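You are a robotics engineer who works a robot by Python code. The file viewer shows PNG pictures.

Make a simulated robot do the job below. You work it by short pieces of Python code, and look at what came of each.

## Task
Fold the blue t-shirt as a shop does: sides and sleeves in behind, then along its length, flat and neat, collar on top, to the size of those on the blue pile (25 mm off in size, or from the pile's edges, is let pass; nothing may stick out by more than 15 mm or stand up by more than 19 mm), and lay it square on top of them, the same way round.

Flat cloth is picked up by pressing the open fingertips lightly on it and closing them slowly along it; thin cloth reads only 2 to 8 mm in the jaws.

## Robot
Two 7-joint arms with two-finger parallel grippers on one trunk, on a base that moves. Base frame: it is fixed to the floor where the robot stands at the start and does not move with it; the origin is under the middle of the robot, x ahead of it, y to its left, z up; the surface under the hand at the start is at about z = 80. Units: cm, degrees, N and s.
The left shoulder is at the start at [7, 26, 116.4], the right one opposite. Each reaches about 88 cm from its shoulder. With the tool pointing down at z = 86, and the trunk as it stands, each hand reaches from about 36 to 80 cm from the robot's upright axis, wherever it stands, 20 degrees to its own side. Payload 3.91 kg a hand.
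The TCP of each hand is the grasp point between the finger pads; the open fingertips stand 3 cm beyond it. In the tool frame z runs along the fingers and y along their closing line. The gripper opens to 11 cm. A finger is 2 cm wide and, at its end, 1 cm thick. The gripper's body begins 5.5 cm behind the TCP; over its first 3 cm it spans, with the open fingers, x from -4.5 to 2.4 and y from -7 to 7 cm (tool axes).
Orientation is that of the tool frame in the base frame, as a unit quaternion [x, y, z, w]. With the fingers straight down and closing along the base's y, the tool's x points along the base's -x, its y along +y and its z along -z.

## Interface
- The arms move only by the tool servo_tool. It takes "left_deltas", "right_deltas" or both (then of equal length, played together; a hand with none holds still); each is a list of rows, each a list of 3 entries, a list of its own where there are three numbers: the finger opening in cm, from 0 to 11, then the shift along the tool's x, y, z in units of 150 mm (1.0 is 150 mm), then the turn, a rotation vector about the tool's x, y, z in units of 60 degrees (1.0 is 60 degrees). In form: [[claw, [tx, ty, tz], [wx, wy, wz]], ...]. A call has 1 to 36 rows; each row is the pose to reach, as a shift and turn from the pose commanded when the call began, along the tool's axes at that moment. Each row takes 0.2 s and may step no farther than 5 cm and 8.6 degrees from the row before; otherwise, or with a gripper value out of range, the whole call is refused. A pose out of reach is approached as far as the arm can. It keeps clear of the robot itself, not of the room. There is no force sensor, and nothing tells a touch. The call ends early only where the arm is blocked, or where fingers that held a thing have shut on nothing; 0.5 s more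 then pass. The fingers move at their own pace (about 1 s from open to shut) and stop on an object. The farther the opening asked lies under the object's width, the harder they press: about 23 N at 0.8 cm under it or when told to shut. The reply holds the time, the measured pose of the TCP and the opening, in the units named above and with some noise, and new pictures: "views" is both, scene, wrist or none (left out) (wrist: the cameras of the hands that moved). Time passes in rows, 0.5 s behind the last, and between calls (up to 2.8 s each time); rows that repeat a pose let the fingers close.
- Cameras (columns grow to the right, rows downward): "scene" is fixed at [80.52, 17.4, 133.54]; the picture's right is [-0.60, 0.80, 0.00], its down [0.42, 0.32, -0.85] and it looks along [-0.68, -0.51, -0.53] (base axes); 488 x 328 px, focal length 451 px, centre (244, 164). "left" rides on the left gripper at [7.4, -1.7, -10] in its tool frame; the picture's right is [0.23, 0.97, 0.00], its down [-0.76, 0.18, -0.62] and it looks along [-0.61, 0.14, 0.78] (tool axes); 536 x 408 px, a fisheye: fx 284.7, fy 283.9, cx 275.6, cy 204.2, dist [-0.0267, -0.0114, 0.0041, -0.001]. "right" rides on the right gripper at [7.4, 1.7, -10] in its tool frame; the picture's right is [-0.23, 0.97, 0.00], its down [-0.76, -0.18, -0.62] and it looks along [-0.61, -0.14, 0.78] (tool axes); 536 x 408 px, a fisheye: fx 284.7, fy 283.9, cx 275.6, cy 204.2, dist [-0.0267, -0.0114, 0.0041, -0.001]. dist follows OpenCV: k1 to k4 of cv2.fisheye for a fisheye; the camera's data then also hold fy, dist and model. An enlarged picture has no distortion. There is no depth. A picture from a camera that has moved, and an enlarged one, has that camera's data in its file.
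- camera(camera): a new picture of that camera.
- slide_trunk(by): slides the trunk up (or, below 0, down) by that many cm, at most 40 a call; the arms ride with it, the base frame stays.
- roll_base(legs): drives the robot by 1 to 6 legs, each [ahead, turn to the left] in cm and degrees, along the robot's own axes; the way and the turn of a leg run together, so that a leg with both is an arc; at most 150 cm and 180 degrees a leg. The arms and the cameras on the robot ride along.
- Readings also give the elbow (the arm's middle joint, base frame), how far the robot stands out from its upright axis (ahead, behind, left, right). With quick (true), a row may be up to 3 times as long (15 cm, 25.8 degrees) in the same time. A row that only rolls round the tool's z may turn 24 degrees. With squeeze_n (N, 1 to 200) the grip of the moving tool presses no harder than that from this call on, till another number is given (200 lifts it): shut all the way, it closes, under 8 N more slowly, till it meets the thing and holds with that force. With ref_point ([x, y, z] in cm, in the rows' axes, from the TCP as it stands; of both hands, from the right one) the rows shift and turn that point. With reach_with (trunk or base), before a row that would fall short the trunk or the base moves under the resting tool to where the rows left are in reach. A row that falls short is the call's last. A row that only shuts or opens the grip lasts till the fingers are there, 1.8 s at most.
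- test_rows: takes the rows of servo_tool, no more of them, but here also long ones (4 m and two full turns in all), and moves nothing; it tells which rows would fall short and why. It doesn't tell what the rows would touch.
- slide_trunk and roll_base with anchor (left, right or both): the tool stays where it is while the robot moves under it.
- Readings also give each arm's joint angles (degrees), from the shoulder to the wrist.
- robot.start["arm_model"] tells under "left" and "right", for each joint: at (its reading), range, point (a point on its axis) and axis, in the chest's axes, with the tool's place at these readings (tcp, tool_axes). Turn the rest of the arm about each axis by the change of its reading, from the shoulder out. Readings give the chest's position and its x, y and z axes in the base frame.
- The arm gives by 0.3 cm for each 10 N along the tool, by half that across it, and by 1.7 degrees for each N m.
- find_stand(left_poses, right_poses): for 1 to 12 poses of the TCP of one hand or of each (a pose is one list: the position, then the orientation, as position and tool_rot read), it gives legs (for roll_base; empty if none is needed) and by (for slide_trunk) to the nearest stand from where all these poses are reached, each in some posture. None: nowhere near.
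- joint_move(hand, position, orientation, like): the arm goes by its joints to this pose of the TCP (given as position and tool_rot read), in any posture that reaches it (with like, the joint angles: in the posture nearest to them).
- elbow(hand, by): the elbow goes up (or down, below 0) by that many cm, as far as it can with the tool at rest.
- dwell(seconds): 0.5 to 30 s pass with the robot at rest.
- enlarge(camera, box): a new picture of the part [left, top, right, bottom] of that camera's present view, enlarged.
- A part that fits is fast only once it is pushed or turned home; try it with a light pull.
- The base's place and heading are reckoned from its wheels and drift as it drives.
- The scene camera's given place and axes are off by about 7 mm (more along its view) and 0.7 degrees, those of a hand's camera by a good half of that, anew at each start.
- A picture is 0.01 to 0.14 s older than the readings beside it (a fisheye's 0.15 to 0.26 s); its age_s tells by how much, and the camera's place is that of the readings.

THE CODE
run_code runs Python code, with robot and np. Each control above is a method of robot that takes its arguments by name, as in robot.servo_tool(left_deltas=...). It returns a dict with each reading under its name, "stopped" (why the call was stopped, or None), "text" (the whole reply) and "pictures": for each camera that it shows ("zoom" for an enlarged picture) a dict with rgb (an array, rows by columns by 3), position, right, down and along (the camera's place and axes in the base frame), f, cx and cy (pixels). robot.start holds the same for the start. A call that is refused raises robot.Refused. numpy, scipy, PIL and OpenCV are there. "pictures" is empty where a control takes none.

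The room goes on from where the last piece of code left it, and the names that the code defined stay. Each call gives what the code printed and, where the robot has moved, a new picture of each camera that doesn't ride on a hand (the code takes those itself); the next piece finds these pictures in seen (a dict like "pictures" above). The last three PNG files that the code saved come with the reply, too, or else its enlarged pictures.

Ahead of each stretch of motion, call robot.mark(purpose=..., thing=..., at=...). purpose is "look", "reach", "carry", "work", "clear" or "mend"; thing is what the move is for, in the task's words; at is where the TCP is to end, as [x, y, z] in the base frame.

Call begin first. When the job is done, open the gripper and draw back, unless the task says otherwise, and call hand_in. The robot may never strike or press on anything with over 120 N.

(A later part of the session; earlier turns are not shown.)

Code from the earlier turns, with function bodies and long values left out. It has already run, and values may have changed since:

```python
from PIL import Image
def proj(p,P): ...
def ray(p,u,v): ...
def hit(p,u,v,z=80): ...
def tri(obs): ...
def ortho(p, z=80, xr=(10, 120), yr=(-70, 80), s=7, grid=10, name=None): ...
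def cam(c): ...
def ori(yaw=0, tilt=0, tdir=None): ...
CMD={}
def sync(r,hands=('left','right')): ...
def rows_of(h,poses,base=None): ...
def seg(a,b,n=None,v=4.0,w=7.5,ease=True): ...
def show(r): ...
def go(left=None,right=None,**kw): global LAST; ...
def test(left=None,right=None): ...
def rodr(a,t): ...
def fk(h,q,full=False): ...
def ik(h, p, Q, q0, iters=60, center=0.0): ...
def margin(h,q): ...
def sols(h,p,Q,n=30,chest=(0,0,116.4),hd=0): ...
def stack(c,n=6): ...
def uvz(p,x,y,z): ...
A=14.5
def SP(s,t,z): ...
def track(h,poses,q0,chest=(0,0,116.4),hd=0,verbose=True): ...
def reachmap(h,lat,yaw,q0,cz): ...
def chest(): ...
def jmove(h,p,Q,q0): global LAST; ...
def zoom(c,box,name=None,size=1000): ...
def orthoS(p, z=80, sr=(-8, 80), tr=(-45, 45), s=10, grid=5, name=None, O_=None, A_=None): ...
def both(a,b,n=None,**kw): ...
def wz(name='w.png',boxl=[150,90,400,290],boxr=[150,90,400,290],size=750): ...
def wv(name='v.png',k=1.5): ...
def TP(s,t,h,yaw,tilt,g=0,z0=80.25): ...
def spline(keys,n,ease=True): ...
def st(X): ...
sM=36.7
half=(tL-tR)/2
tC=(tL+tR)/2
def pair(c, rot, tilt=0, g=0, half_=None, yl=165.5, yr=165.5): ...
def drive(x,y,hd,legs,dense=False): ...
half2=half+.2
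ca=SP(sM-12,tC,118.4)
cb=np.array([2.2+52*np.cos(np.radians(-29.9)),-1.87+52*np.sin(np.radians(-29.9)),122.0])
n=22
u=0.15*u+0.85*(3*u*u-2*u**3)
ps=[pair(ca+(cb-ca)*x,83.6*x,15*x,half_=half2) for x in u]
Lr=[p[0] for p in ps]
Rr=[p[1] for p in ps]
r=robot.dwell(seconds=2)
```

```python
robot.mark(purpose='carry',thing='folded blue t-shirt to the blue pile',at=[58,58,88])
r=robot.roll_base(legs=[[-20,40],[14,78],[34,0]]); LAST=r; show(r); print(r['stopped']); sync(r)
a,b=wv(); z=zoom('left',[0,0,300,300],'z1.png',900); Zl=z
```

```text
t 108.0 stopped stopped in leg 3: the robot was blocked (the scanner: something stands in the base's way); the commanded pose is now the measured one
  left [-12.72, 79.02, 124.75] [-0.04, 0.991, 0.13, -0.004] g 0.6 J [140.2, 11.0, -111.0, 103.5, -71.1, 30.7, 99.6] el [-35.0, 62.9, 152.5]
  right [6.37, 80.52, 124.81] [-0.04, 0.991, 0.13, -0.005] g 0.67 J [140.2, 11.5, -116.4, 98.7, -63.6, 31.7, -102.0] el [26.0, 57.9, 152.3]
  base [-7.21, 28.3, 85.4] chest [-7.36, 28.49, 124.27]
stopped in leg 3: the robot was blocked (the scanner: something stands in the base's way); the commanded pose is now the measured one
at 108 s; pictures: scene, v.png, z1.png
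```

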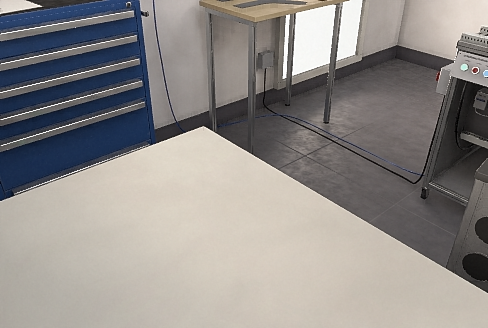

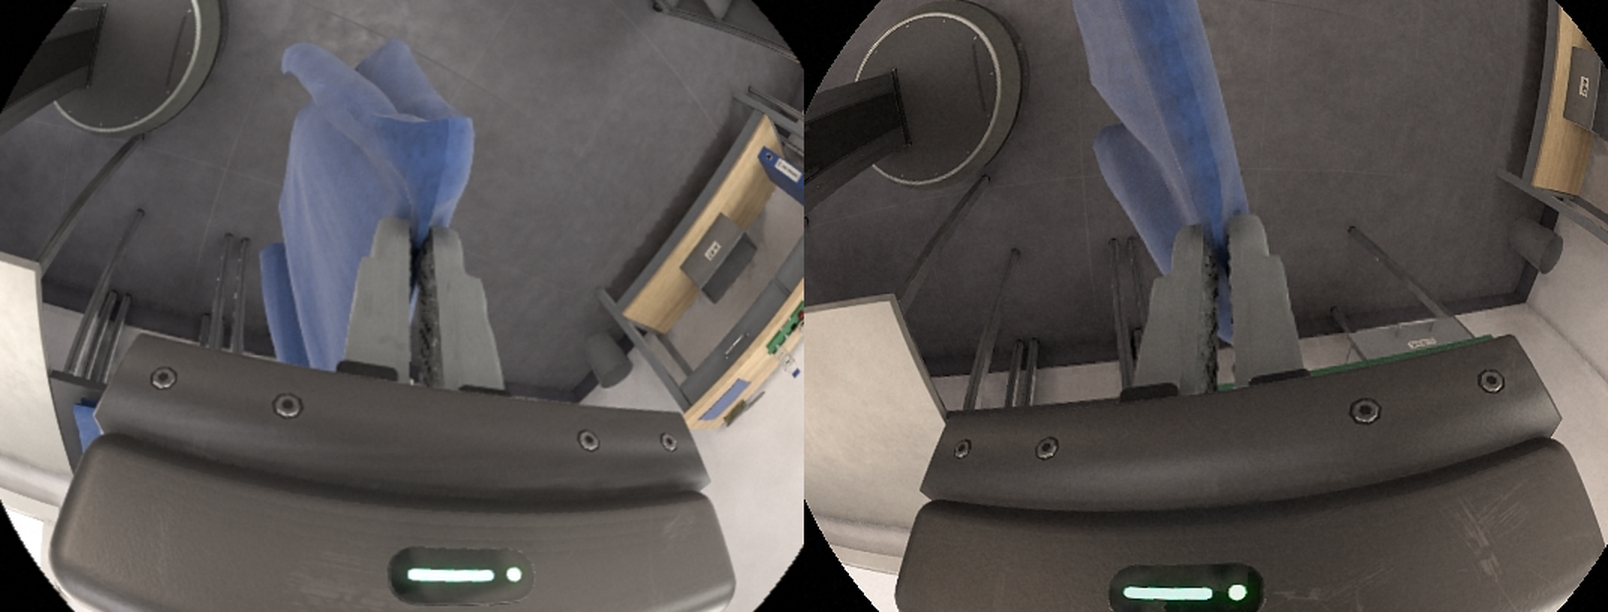

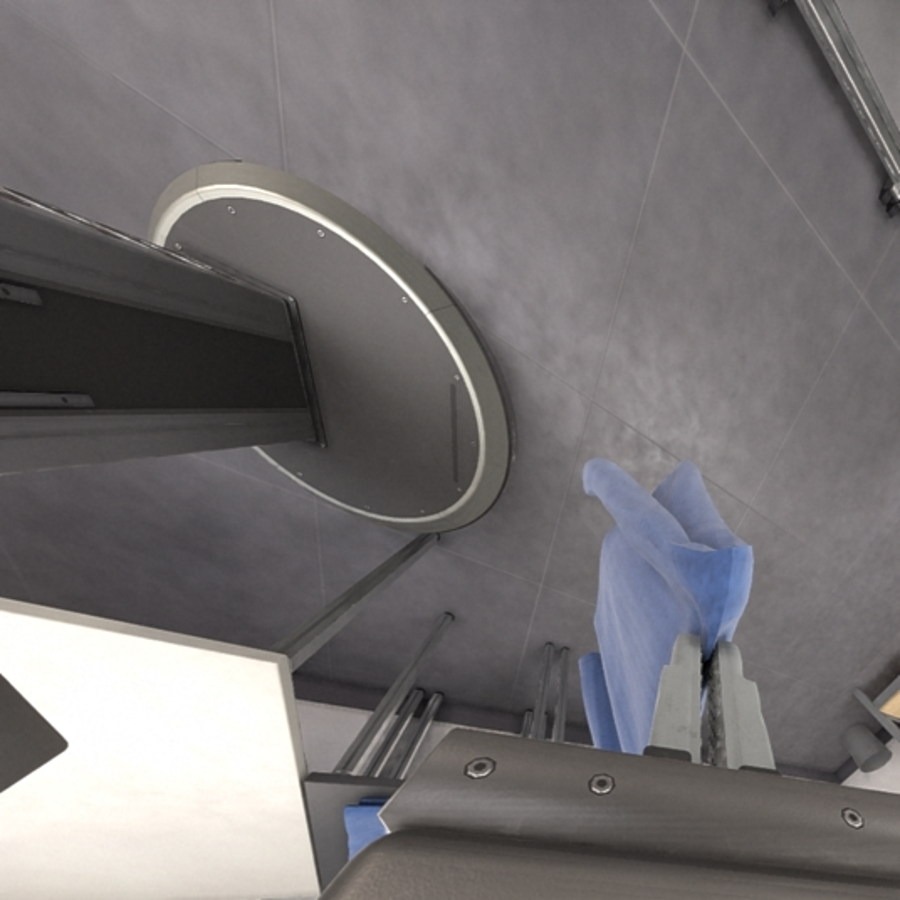

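```python
print('corner leg',hit(b,(987-804)/1.5,177/1.5,0),hit(a,143/1.5,135/1.5,0),tri([(b,(987-804)/1.5,177/1.5),(a,143/1.5,135/1.5)]))
print('side legs',hit(b,(1016-804)/1.5,251/1.5,0),hit(b,(1115-804)/1.5,241/1.5,0),hit(b,(1130-804)/1.5,241/1.5,0),hit(b,(1352-804)/1.5,229/1.5,0))
print('table corner',hit(b,(890-804)/1.5,294/1.5,80))
ortho(b,z=0,xr=(-60,110),yr=(-20,150),s=5,name='o.png')
a2,b2=wz(boxl=[220,90,340,210],boxr=[220,90,340,210])
```

```text
corner leg [25.66 32.7   0.  ] [26.6  32.02  0.  ] (array([24.8 , 33.95,  4.85]), [array([-0.7,  0.5]), array([ 0.8, -0.2])])
side legs [54.39 32.79  0.  ] [61.97 67.56  0.  ] [63.56 72.59  0.  ] [ 81.95 158.9    0.  ]
table corner [20.88 36.17 80.  ]
at 108 s; pictures: o.png, w.png
```

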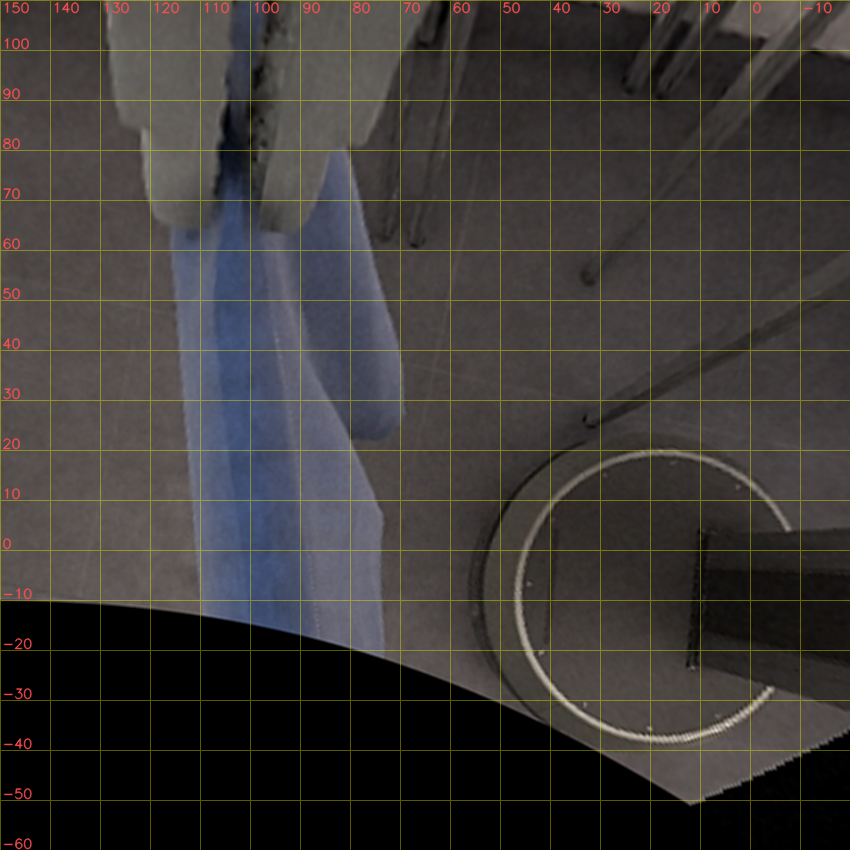

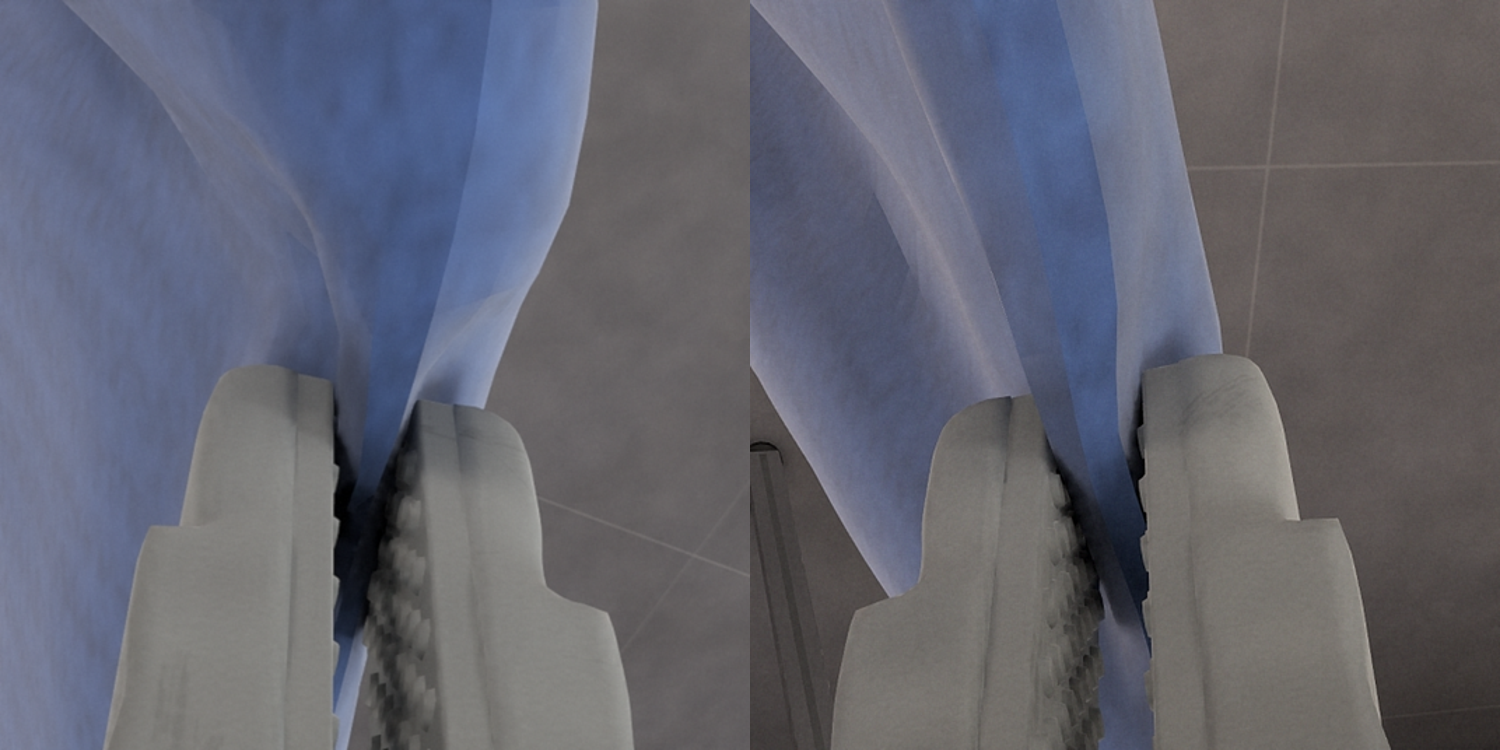

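```python
legs=[[0,25],[50,-90],[8,-40]]
D=drive(-7.3,28.4,85.4,legs,True); print(D[-1],np.hypot(D[:,0]-25.5,D[:,1]-32.7)[20::4])
robot.mark(purpose='carry',thing='folded blue t-shirt to the blue pile',at=[56,60,88])
r=robot.roll_base(legs=legs); LAST=r; show(r); sync(r)
a,b=wv(); Zl=zoom('left',[60,0,420,300]); Zr=zoom('right',[100,0,460,300])
Image.fromarray(np.hstack([ortho(Zl,z=83.5,xr=(45,105),yr=(20,80),s=12,grid=5),ortho(Zr,z=83.5,xr=(45,105),yr=(20,80),s=12,grid=5)])).save('o.png')
```

```text
[ 19.28  69.4  -19.6 ] [33.63 35.68 37.34 38.52 39.15 39.24 39.1  38.81 38.36 37.76]
t 110.3 stopped stopped in leg 1: the robot was blocked (the scanner: something stands in the base's way); the commanded pose is now the measured one
  left [-13.5, 78.93, 124.75] [-0.047, 0.99, 0.13, -0.005] g 0.6 J [140.2, 11.0, -111.0, 103.5, -71.1, 30.7, 99.6] el [-35.5, 62.4, 152.5]
  right [5.57, 80.73, 124.81] [-0.048, 0.99, 0.129, -0.006] g 0.67 J [140.2, 11.5, -116.4, 98.7, -63.6, 31.7, -102.0] el [25.6, 58.4, 152.3]
  base [-7.08, 28.41, 86.0] chest [-7.35, 28.5, 124.26]
at 111 s; pictures: scene, v.png, o.png
```

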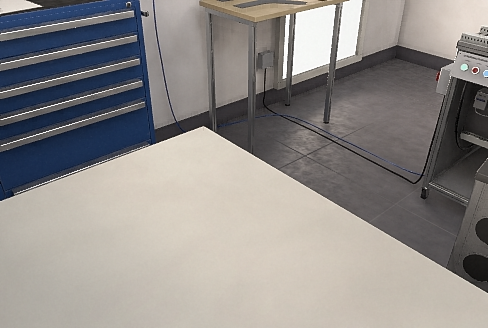

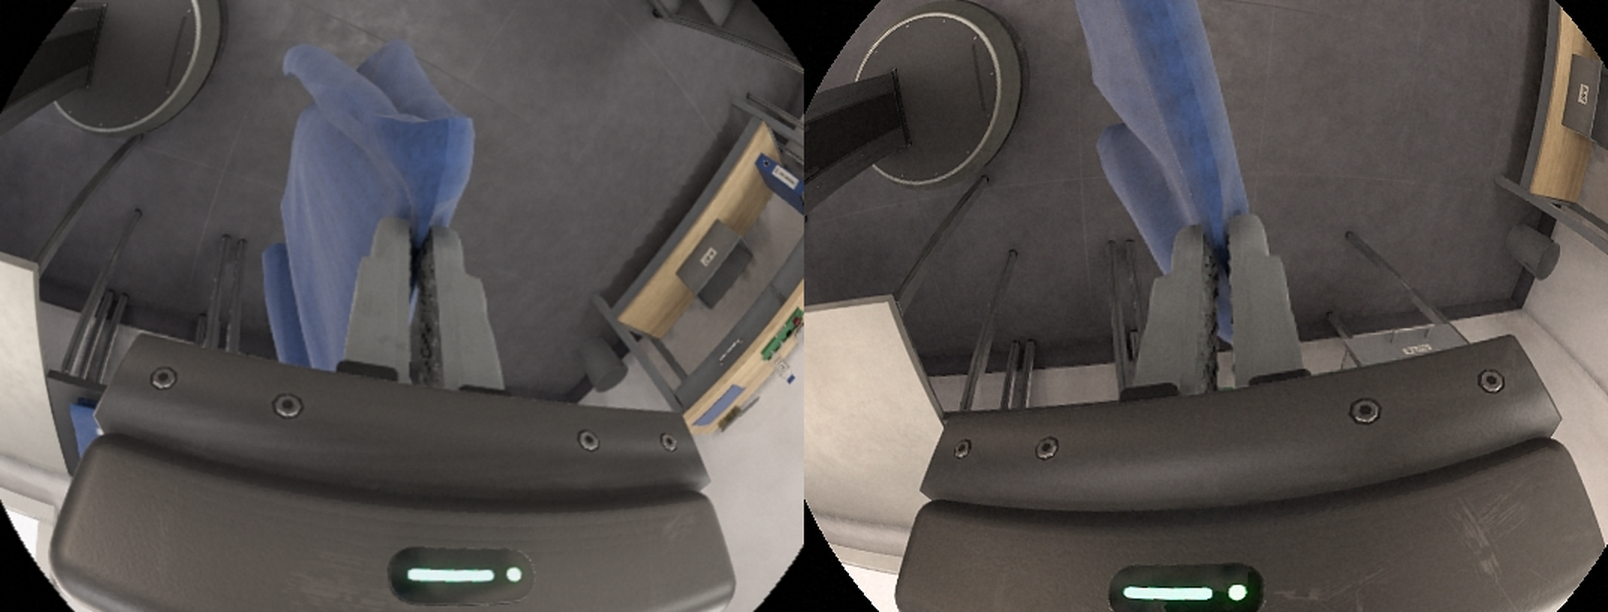

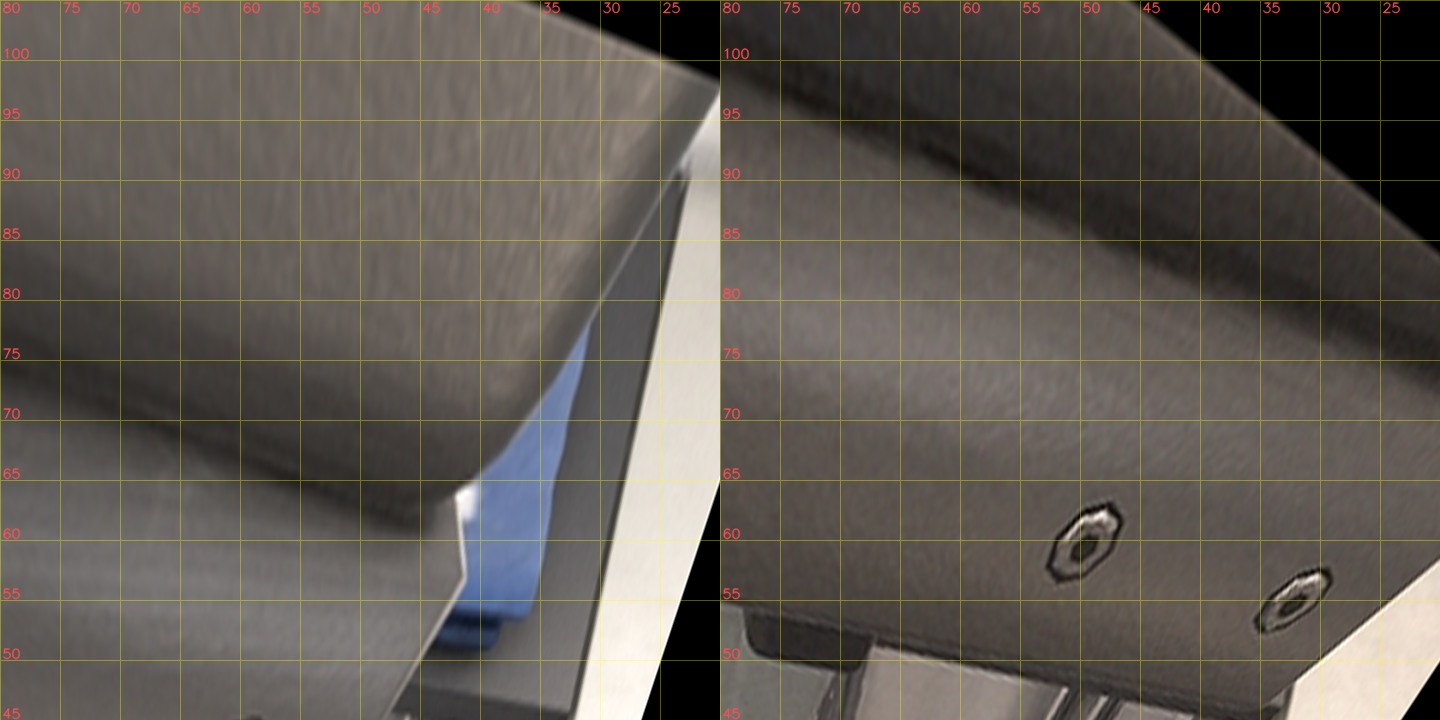

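```python
legs=[[-10,0],[0,22],[11,0],[52,-90],[10,-38]]
D=drive(-7.3,28.4,86,legs,True); print(D[-1],np.hypot(D[:,0]-25.5,D[:,1]-32.7)[19::5])
robot.mark(purpose='mend',thing='way round the table leg',at=[-12,70,124.8])
r=robot.roll_base(legs=legs[:2]); LAST=r; show(r)
if not r['stopped']:
    robot.mark(purpose='carry',thing='folded blue t-shirt to the blue pile',at=[56,60,88])
    r=robot.roll_base(legs=legs[2:]); LAST=r; show(r)
sync(r)
a,b=wv(); Zl=zoom('left',[60,0,420,300]); Zr=zoom('right',[100,0,460,300])
Image.fromarray(np.hstack([ortho(Zl,z=83.5,xr=(45,105),yr=(20,80),s=12,grid=5),ortho(Zr,z=83.5,xr=(45,105),yr=(20,80),s=12,grid=5)])).save('o.png')
```

```text
[ 19.68  70.44 -20.  ] [36.41 36.41 36.41 36.41 36.41 36.27 36.34 36.62 37.09 39.46 40.97 41.5  41.01 40.69 40.1  39.27 38.19]
t 113.5 stopped None
  left [-33.09, 62.7, 124.76] [-0.239, 0.962, 0.126, -0.03] g 0.59 J [140.2, 11.1, -111.0, 103.5, -71.1, 30.7, 99.6] el [-47.0, 39.1, 152.5]
  right [-16.15, 71.64, 124.86] [-0.239, 0.962, 0.127, -0.031] g 0.66 J [140.2, 11.4, -116.4, 98.5, -63.6, 31.7, -102.1] el [11.0, 58.7, 152.3]
  base [-7.81, 18.48, 108.3] chest [-8.15, 18.41, 124.27]
t 120.7 stopped None
  left [69.5, 66.5, 124.72] [0.747, 0.652, 0.085, 0.098] g 0.55 J [140.1, 11.2, -110.9, 103.5, -71.1, 30.6, 99.3] el [58.4, 91.8, 152.5]
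  right [67.04, 47.56, 124.76] [0.745, 0.654, 0.086, 0.097] g 0.64 J [140.1, 11.3, -116.3, 98.4, -63.7, 31.7, -102.0] el [40.8, 33.2, 152.3]
  base [18.95, 72.01, -17.3] chest [18.94, 71.8, 124.26]
at 122 s; pictures: scene, v.png, o.png
```

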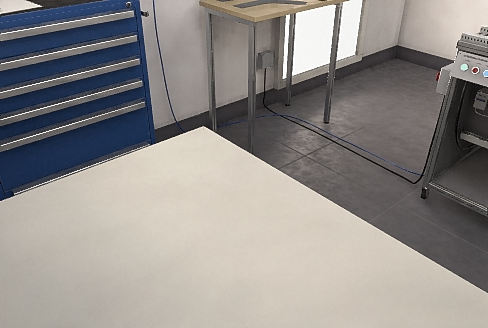

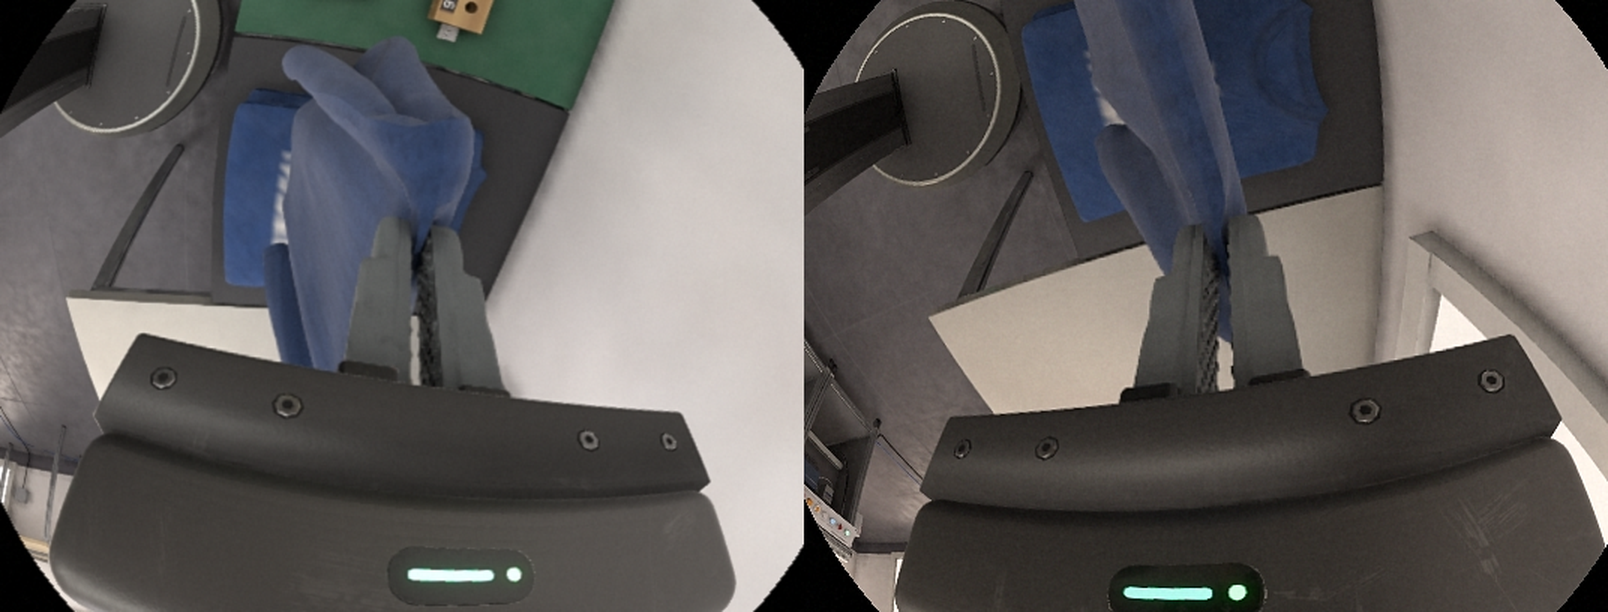

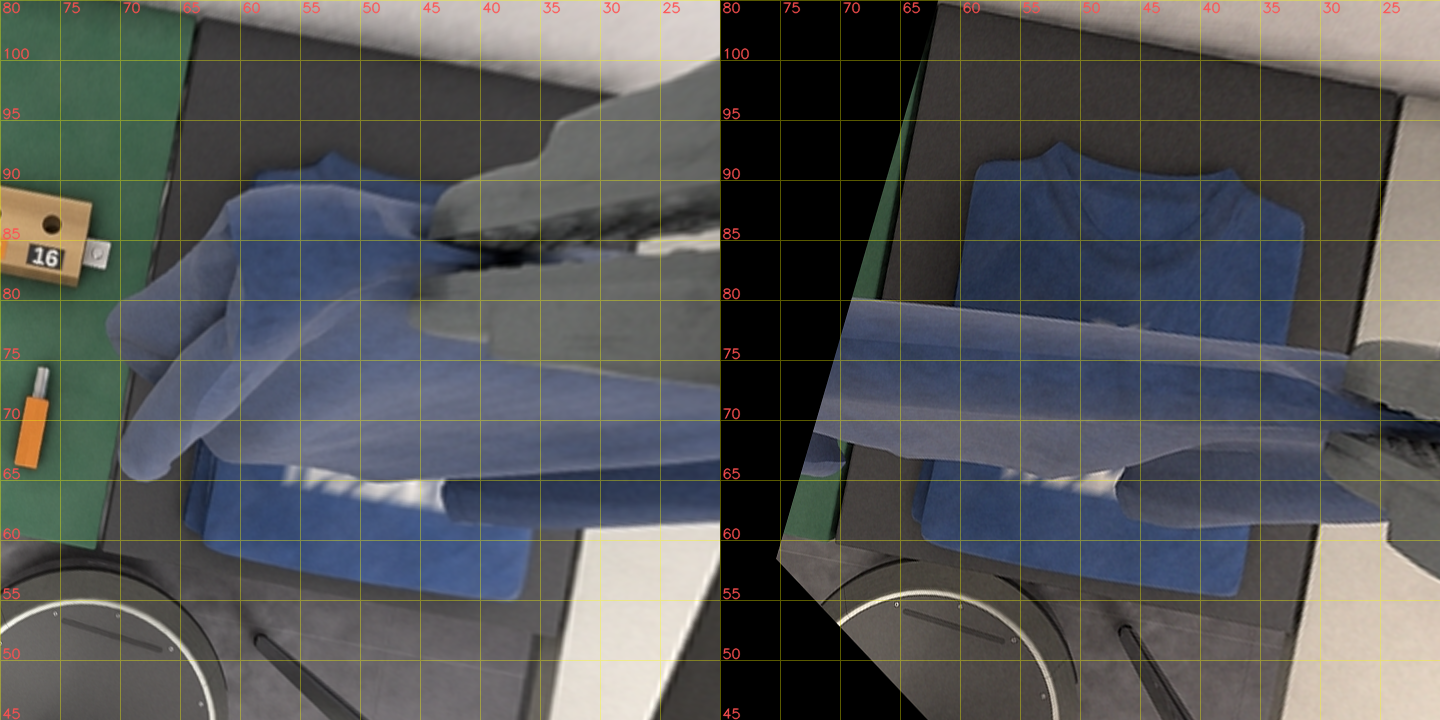

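```python
Fp=np.array([56.9,50.1,0]); AP=-9.3; e_=np.array([np.cos(np.radians(AP)),np.sin(np.radians(AP)),0]); n_=np.array([-e_[1],e_[0],0]); ROT=AP+A+90
hfm=np.linalg.norm(CMD['left'][0]-CMD['right'][0])/2; print('half',hfm)
def PP(u,h,tilt,g=0,v=0,dh=0): return pair(Fp+u*e_+v*n_+[0,0,83.8+h],ROT,tilt,g,half_=9.5+dh)
pl,pr=PP(37,38,36)
m=both(pl,pr,n=18)
r=robot.test_rows(left_deltas=rows_of('left',m['left']),right_deltas=rows_of('right',m['right'])); print(r['text'])
KL=spline([(37,38,36),(36.9,34,36),(33.5,30,36),(28,26,35),(17,15.5,33),(7,5.8,30),(3.7,2.9,30),(1.6,1.4,30)],34)
c,hd=chest()
for i,h in enumerate(('left','right')):
    o=track(h,[m[h][8][:2],m[h][-1][:2]]+[PP(*k)[i][:2] for k in KL[::3]],LAST[h+'_joint angles'],chest=c,hd=hd,verbose=False)
    print(h,[(round(margin(h,q)),round(q[3]),round(q[6]),float(round(e,1))) for q,e in o])
```

```text
half 9.549565435138918
every row is in reach
left [(13, 77, 82, 0.0), (6, 29, 60, 0.1), (7, 29, 59, 0.1), (10, 30, 53, 0.0), (11, 48, 63, 0.0), (13, 66, 77, 0.0), (13, 80, 89, 0.0), (13, 90, 100, 0.0), (13, 98, 109, 0.0), (12, 104, 118, 0.0), (11, 107, 125, 0.0), (9, 110, 132, 0.0), (6, 111, 139, 0.0), (4, 112, 143, 0.0)]
right [(18, 75, -121, 0.0), (24, 41, -138, 0.0), (25, 43, -138, 0.0), (26, 47, -138, 0.0), (25, 60, -134, 0.0), (23, 75, -128, 0.0), (21, 89, -121, 0.0), (20, 100, -115, 0.0), (19, 109, -109, 0.0), (18, 116, -103, 0.0), (17, 122, -98, 0.0), (16, 126, -94, 0.0), (15, 129, -90, 0.0), (13, 131, -86, 0.0)]
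at 123 s; pictures: scene
```

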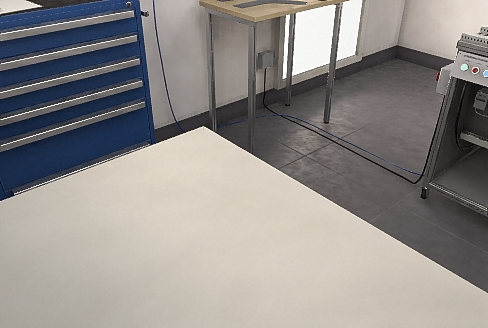

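```python
robot.mark(purpose='carry',thing='folded blue t-shirt onto the blue pile',at=[float(x) for x in PP(1.6,1.4,30)[0][0]])
r=go(**m)
a,b=wv(); Zl=zoom('left',[0,0,360,300]); Zr=zoom('right',[140,0,500,300])
def orthoP(p,z=83.5,ur=(-8,48),vr=(-24,24),s=14,grid=5):
    # pile frame: up=+u, left=+v
    return orthoS(p,z=z,sr=vr,tr=ur,s=s,grid=grid,O_=Fp,A_=-AP)
Image.fromarray(np.hstack([orthoP(Zl),orthoP(Zr)])).save('o.png')
```

```text
t 126.9 stopped None
  left [93.19, 53.83, 124.2] [0.727, 0.614, 0.2, 0.235] g 0.53 J [118.7, -17.8, -136.9, 29.3, -62.3, 31.3, 63.4] el [60.0, 72.4, 139.3]
  right [90.06, 35.08, 124.29] [0.725, 0.616, 0.198, 0.238] g 0.62 J [120.8, 2.2, -128.7, 45.6, -53.1, 24.6, -133.0] el [50.4, 36.1, 142.0]
  base [18.95, 72.01, -17.3] chest [18.92, 71.9, 124.29]
at 128 s; pictures: scene, v.png, o.png
```

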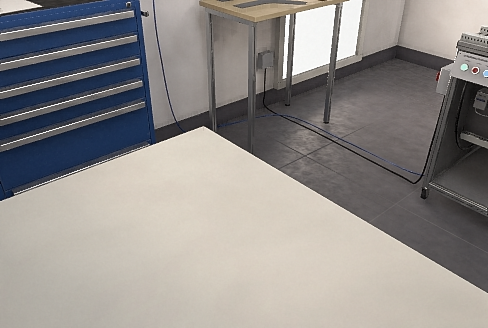

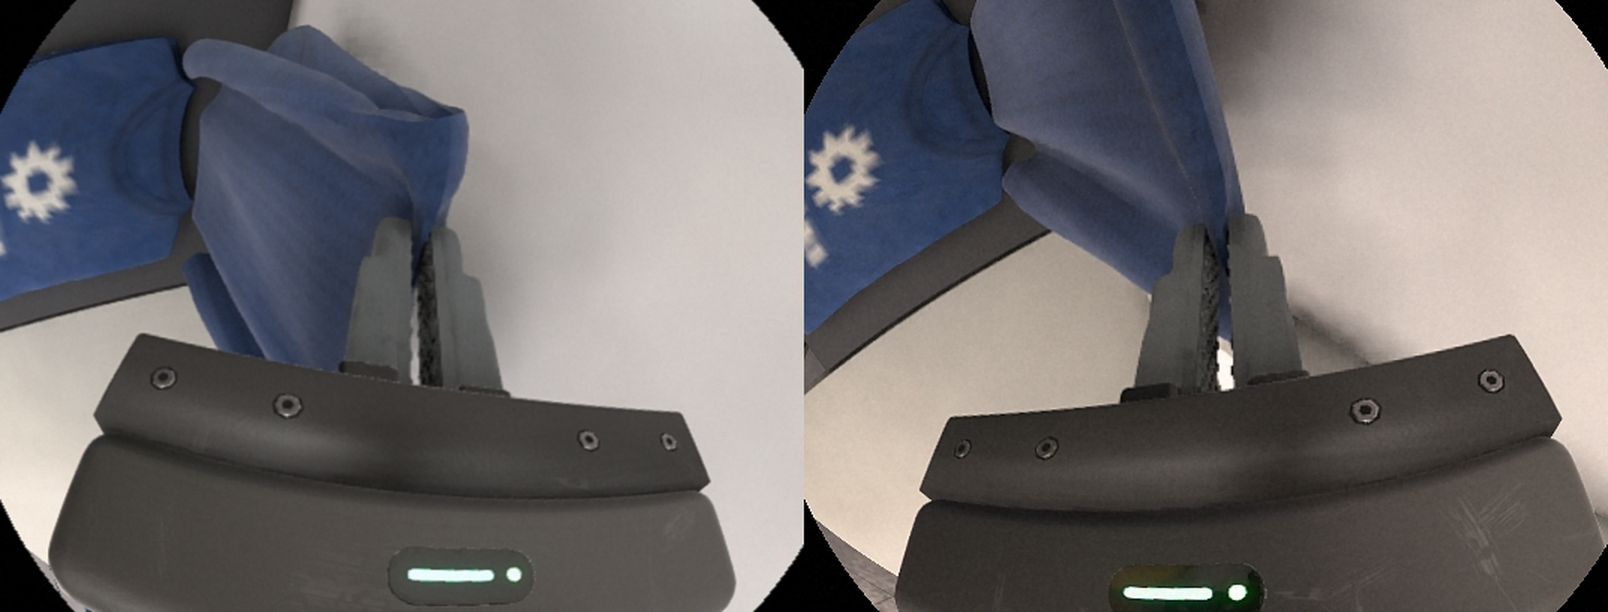

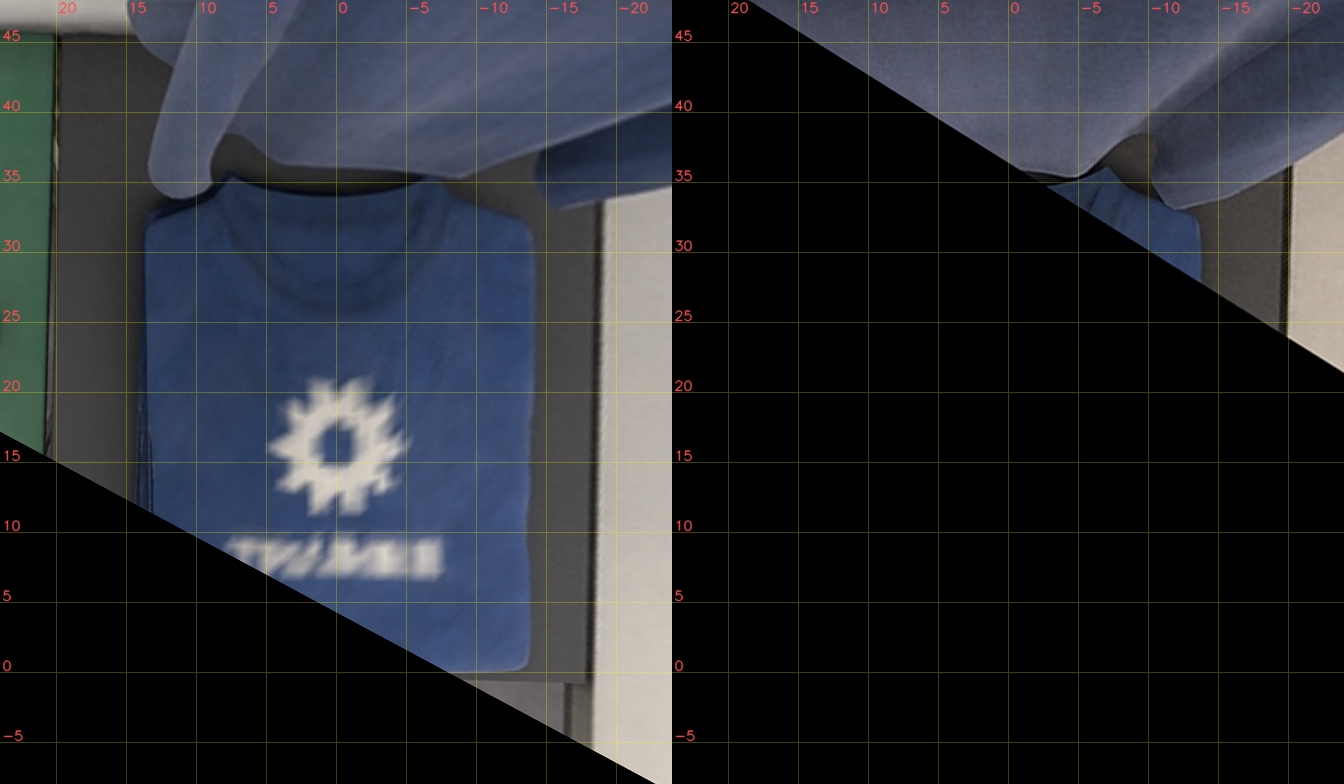

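```python
KL=spline([(37,38,36),(36.6,34,36),(33.8,30.2,36),(28.3,26,35),(17,15.5,33),(7,5.8,30),(3.8,2.9,30),(1.7,1.5,30)],36)
ps=[PP(*k,v=-0.1) for k in KL]; Lr=[p[0] for p in ps];Rr=[p[1] for p in ps]
r=robot.test_rows(left_deltas=rows_of('left',Lr),right_deltas=rows_of('right',Rr)); print(r['text'])
if 'every row' in r['text']:
    r=go(left=Lr,right=Rr)
    a,b=wv(); Zl=zoom('left',[150,0,536,300]); Zr=zoom('right',[150,0,536,300])
    Image.fromarray(np.hstack([orthoP(Zl,z=85),orthoP(Zr,z=85)])).save('o.png')
```

```text
every row is in reach
t 135.9 stopped None
  left [58.59, 59.32, 87.99] [0.737, 0.624, 0.167, 0.2] g 0.59 J [94.8, -19.9, -124.8, 111.9, -78.0, -28.8, 143.0] el [61.9, 70.0, 125.3]
  right [55.59, 40.65, 88.03] [0.736, 0.625, 0.167, 0.2] g 0.65 J [90.4, 24.5, -124.5, 131.4, -66.3, -51.7, -83.8] el [48.1, 21.9, 122.7]
  base [18.96, 72.01, -17.3] chest [18.94, 71.91, 124.19]
at 136 s; pictures: scene, v.png, o.png
```

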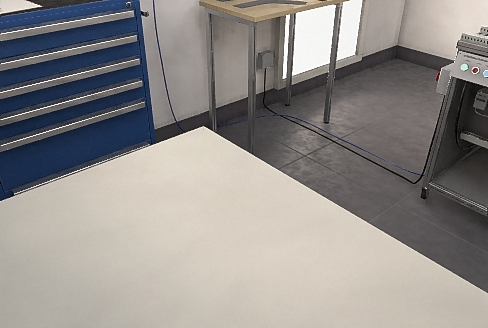

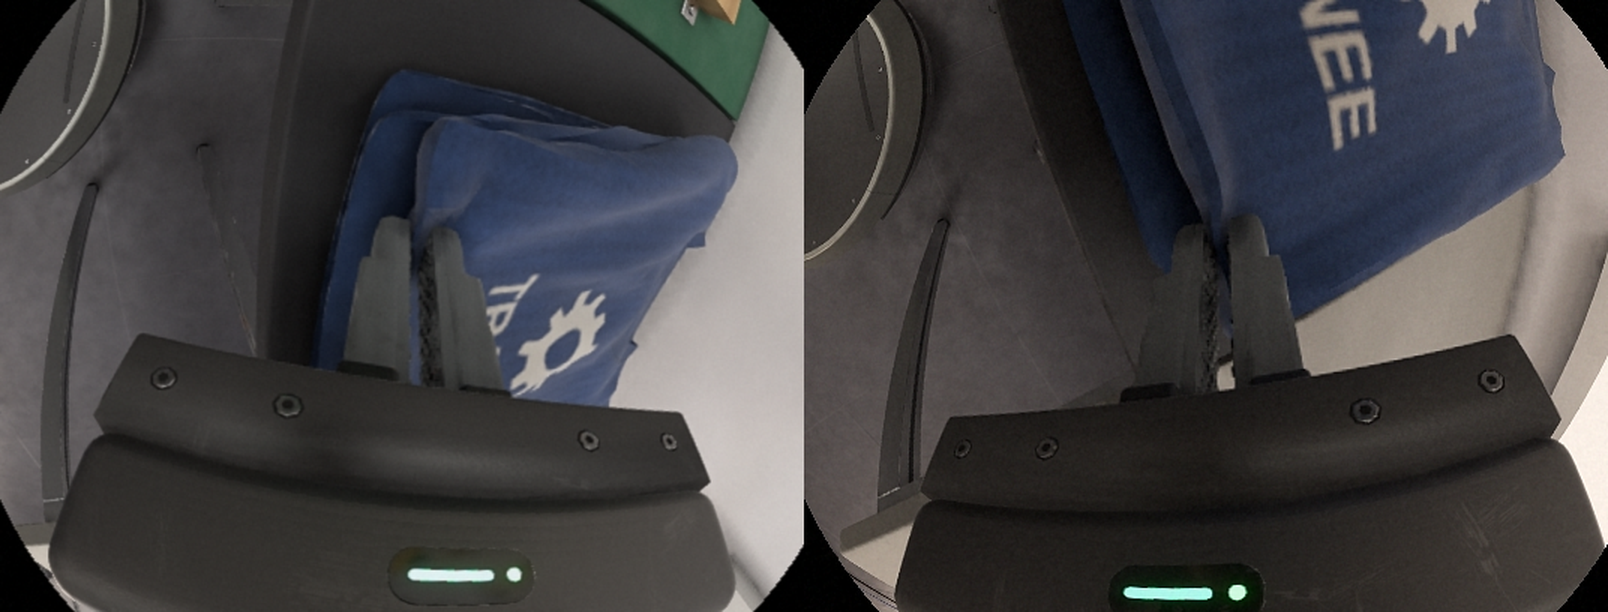

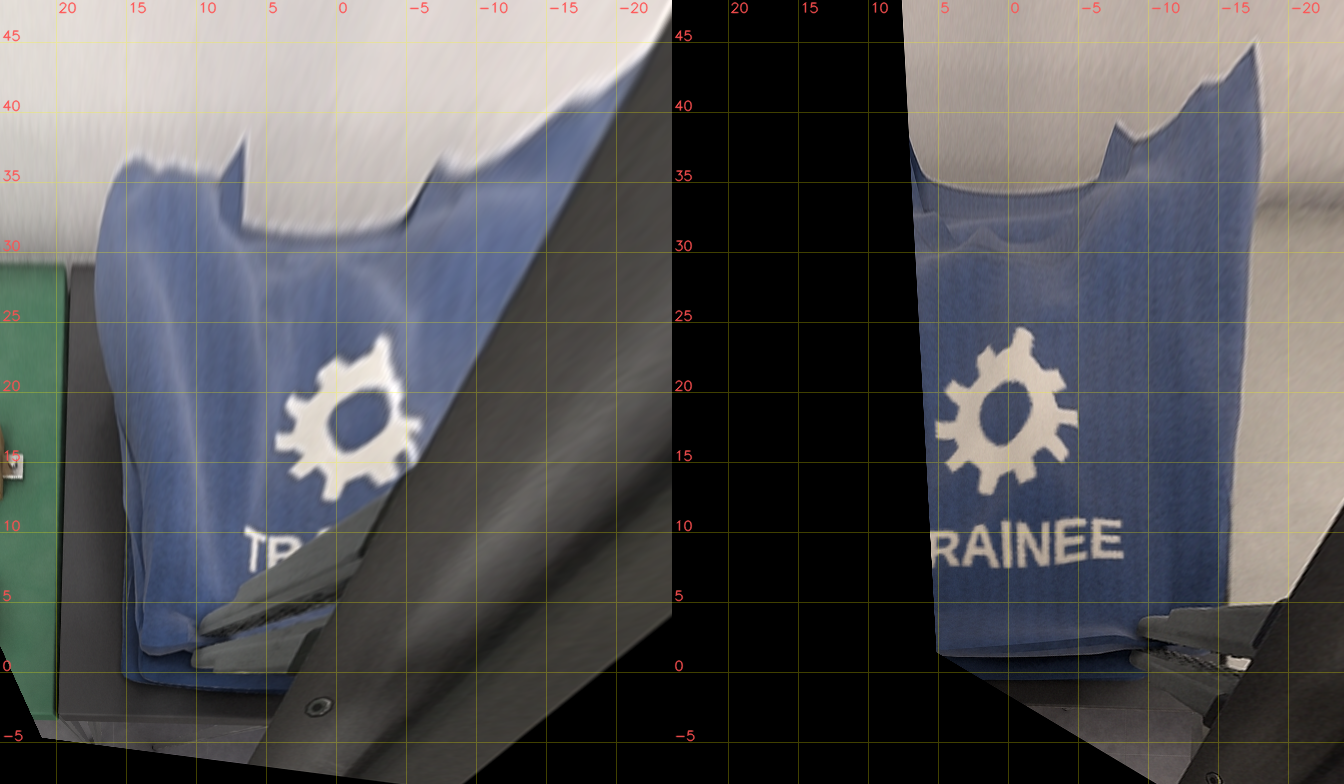

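```python
def pf(X): return np.array([(X-Fp)@e_,(X-Fp)@n_,X[2]]).round(1)
def PW(u,v,z): return Fp+u*e_+v*n_+[0,0,z]
def tri2(pa,uva,pb,uvb,z):
    X,e=tri([(pa,*proj(pa,PW(*uva,z))),(pb,*proj(pb,PW(*uvb,z)))]); return pf(X),e
print('right collar tip',tri2(Zl,(36.8,-7.5),Zr,(39.3,-7.7),85))
print('gear',tri2(Zl,(18.1,-1.6),Zr,(18.5,0.2),85))
print('gear top tooth',tri2(Zl,(24,-3.3),Zr,(24.6,-1.1),85))
print('gear low tooth',tri2(Zl,(12.3,0.3),Zr,(12.8,1.5),85))
za=zoom('left',[260,50,520,280],'z1.png',1000); zb=zoom('right',[380,0,536,200],'z2.png',1000)
```

```text
right collar tip (array([36.8, -7.4, 85.4]), [array([1.6, 0.9]), array([-4.7,  1.2])])
gear (array([16.2, -0.1, 86.1]), [array([1.5, 0.6]), array([-4.5,  2.4])])
gear top tooth (array([21.1, -1.3, 86.3]), [array([1.6, 0.8]), array([-5. ,  2.2])])
gear low tooth (array([11.5,  1.2, 85.8]), [array([1.8, 0.6]), array([-4.9,  3.1])])
at 136 s; pictures: z1.png, z2.png
```

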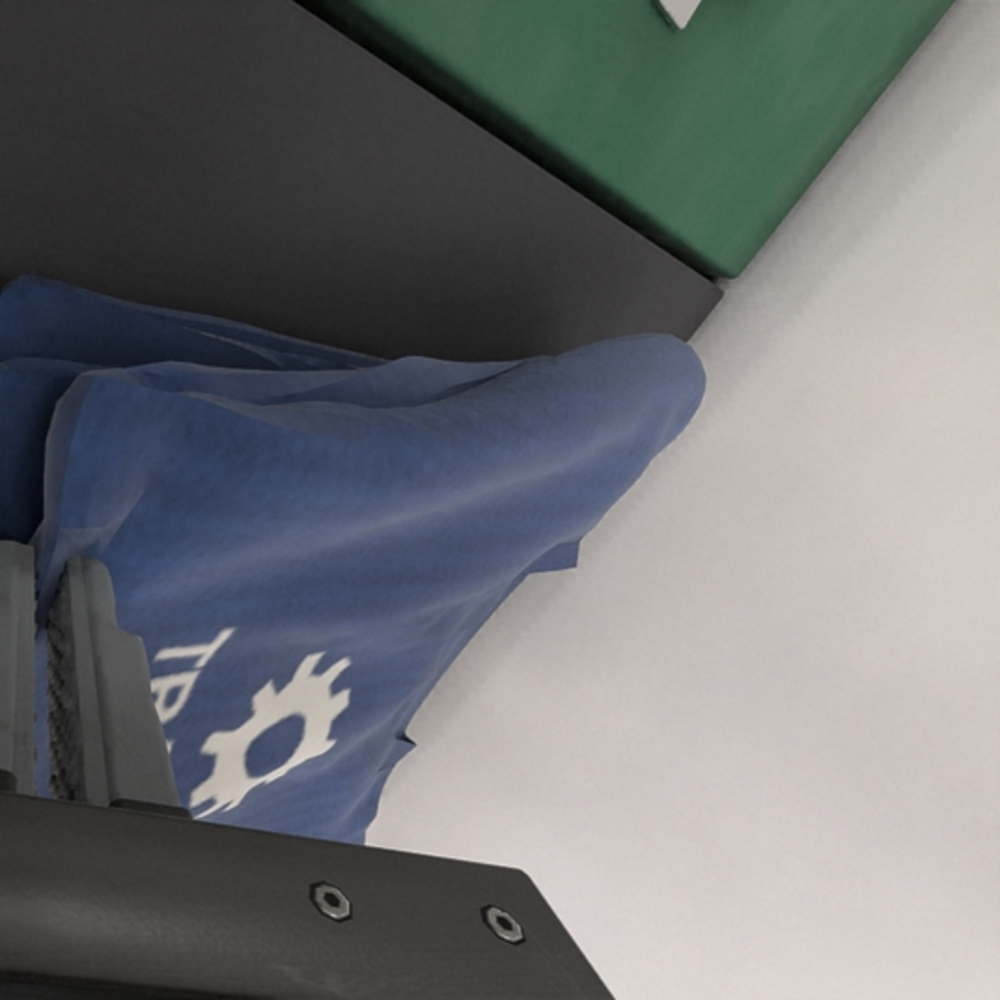

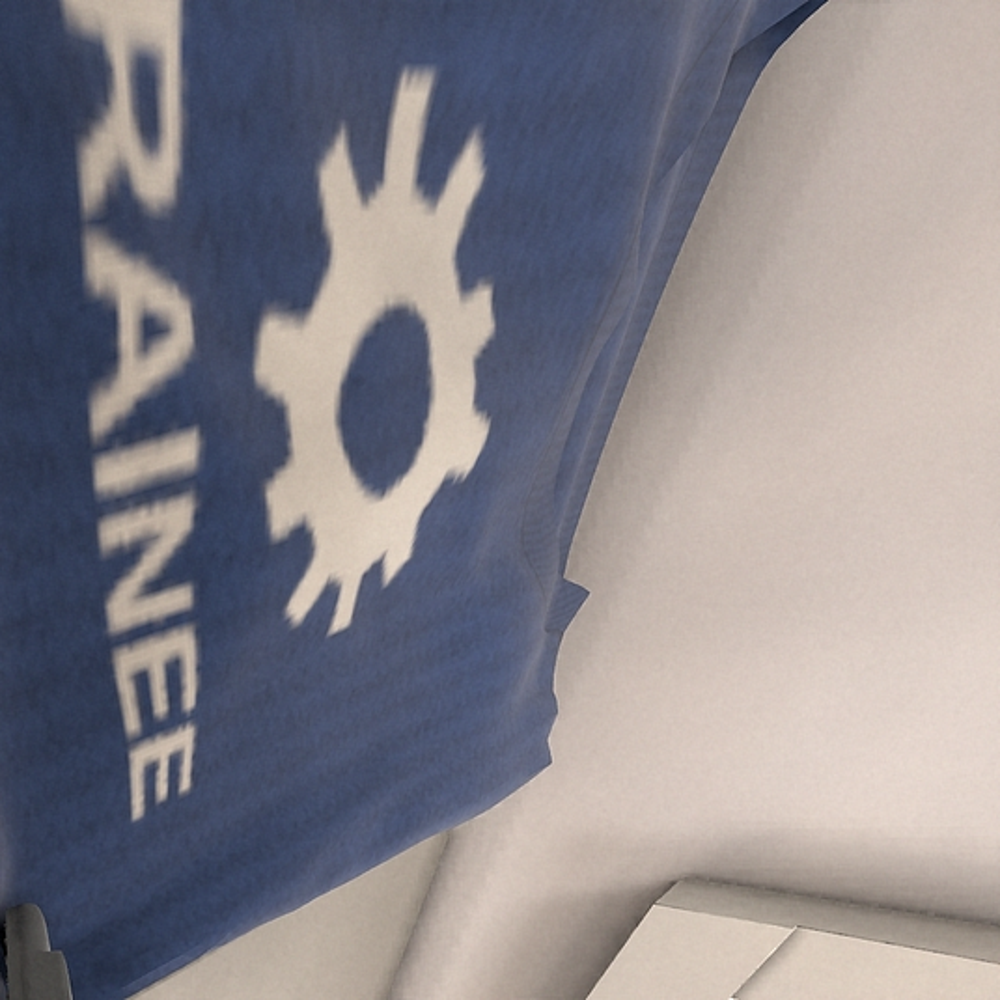

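```python
robot.mark(purpose='carry',thing='folded blue t-shirt onto the blue pile',at=[float(x) for x in PP(0.8,1.4,30)[0][0]])
ks=[(1.2,1.45,30,0),(0.8,1.4,30,0)]
ps=[PP(*k,v=-0.1) for k in ks]
r=go(left=[p[0] for p in ps],right=[p[1] for p in ps])
ks=[(0.6,1.5,30,1.7),(0.2,1.7,30,2.7),(-0.4,2.0,30,3.6),(-1.2,2.9,29,4.2),(-1.8,4.8,27,4.5),(-1.5,7.5,24,4.5)]
ps=[PP(*k,v=-0.1) for k in ks]; Lr=[p[0] for p in ps];Rr=[p[1] for p in ps]
endL=(PW(17,13,104),ori(ROT+165.5,5,AP),9); endR=(PW(17,-20,104),ori(ROT+165.5,5,AP),9)
Lr+=seg(Lr[-1],endL,n=9);Rr+=seg(Rr[-1],endR,n=9)
r=robot.test_rows(left_deltas=rows_of('left',Lr),right_deltas=rows_of('right',Rr)); print(r['text'])
if 'every row' in r['text']:
    robot.mark(purpose='clear',thing='folded blue t-shirt',at=[float(x) for x in endL[0]])
    r=go(left=Lr,right=Rr)
    a,b=wv(); Zl=zoom('left',[60,0,480,280]); Zr=zoom('right',[60,0,480,200])
    Image.fromarray(np.hstack([orthoP(Zl,z=85.5),orthoP(Zr,z=85.5)])).save('o.png')
```

```text
t 136.8 stopped None
  left [57.74, 59.45, 87.92] [0.737, 0.623, 0.167, 0.199] g 0.59 J [94.5, -21.0, -124.8, 112.9, -79.1, -28.8, 145.2] el [61.5, 69.5, 125.1]
  right [54.68, 40.73, 87.92] [0.736, 0.625, 0.167, 0.2] g 0.66 J [90.3, 23.6, -125.6, 133.0, -67.7, -53.1, -80.5] el [48.5, 22.3, 122.6]
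  base [18.95, 72.01, -17.3] chest [18.92, 71.88, 124.2]
every row is in reach
t 140.4 stopped None
  left [75.75, 60.27, 104.06] [0.761, 0.647, 0.027, 0.036] g 9.02 J [112.3, 2.0, -118.2, 83.0, -65.0, 20.3, 88.8] el [66.8, 83.0, 137.4]
  right [70.34, 27.68, 104.11] [0.761, 0.647, 0.029, 0.035] g 8.96 J [111.0, 27.1, -119.6, 81.7, -69.4, 17.4, -133.4] el [45.5, 21.2, 135.4]
  base [18.95, 72.01, -17.3] chest [18.93, 71.88, 124.34]
at 140 s; pictures: scene, v.png, o.png
```

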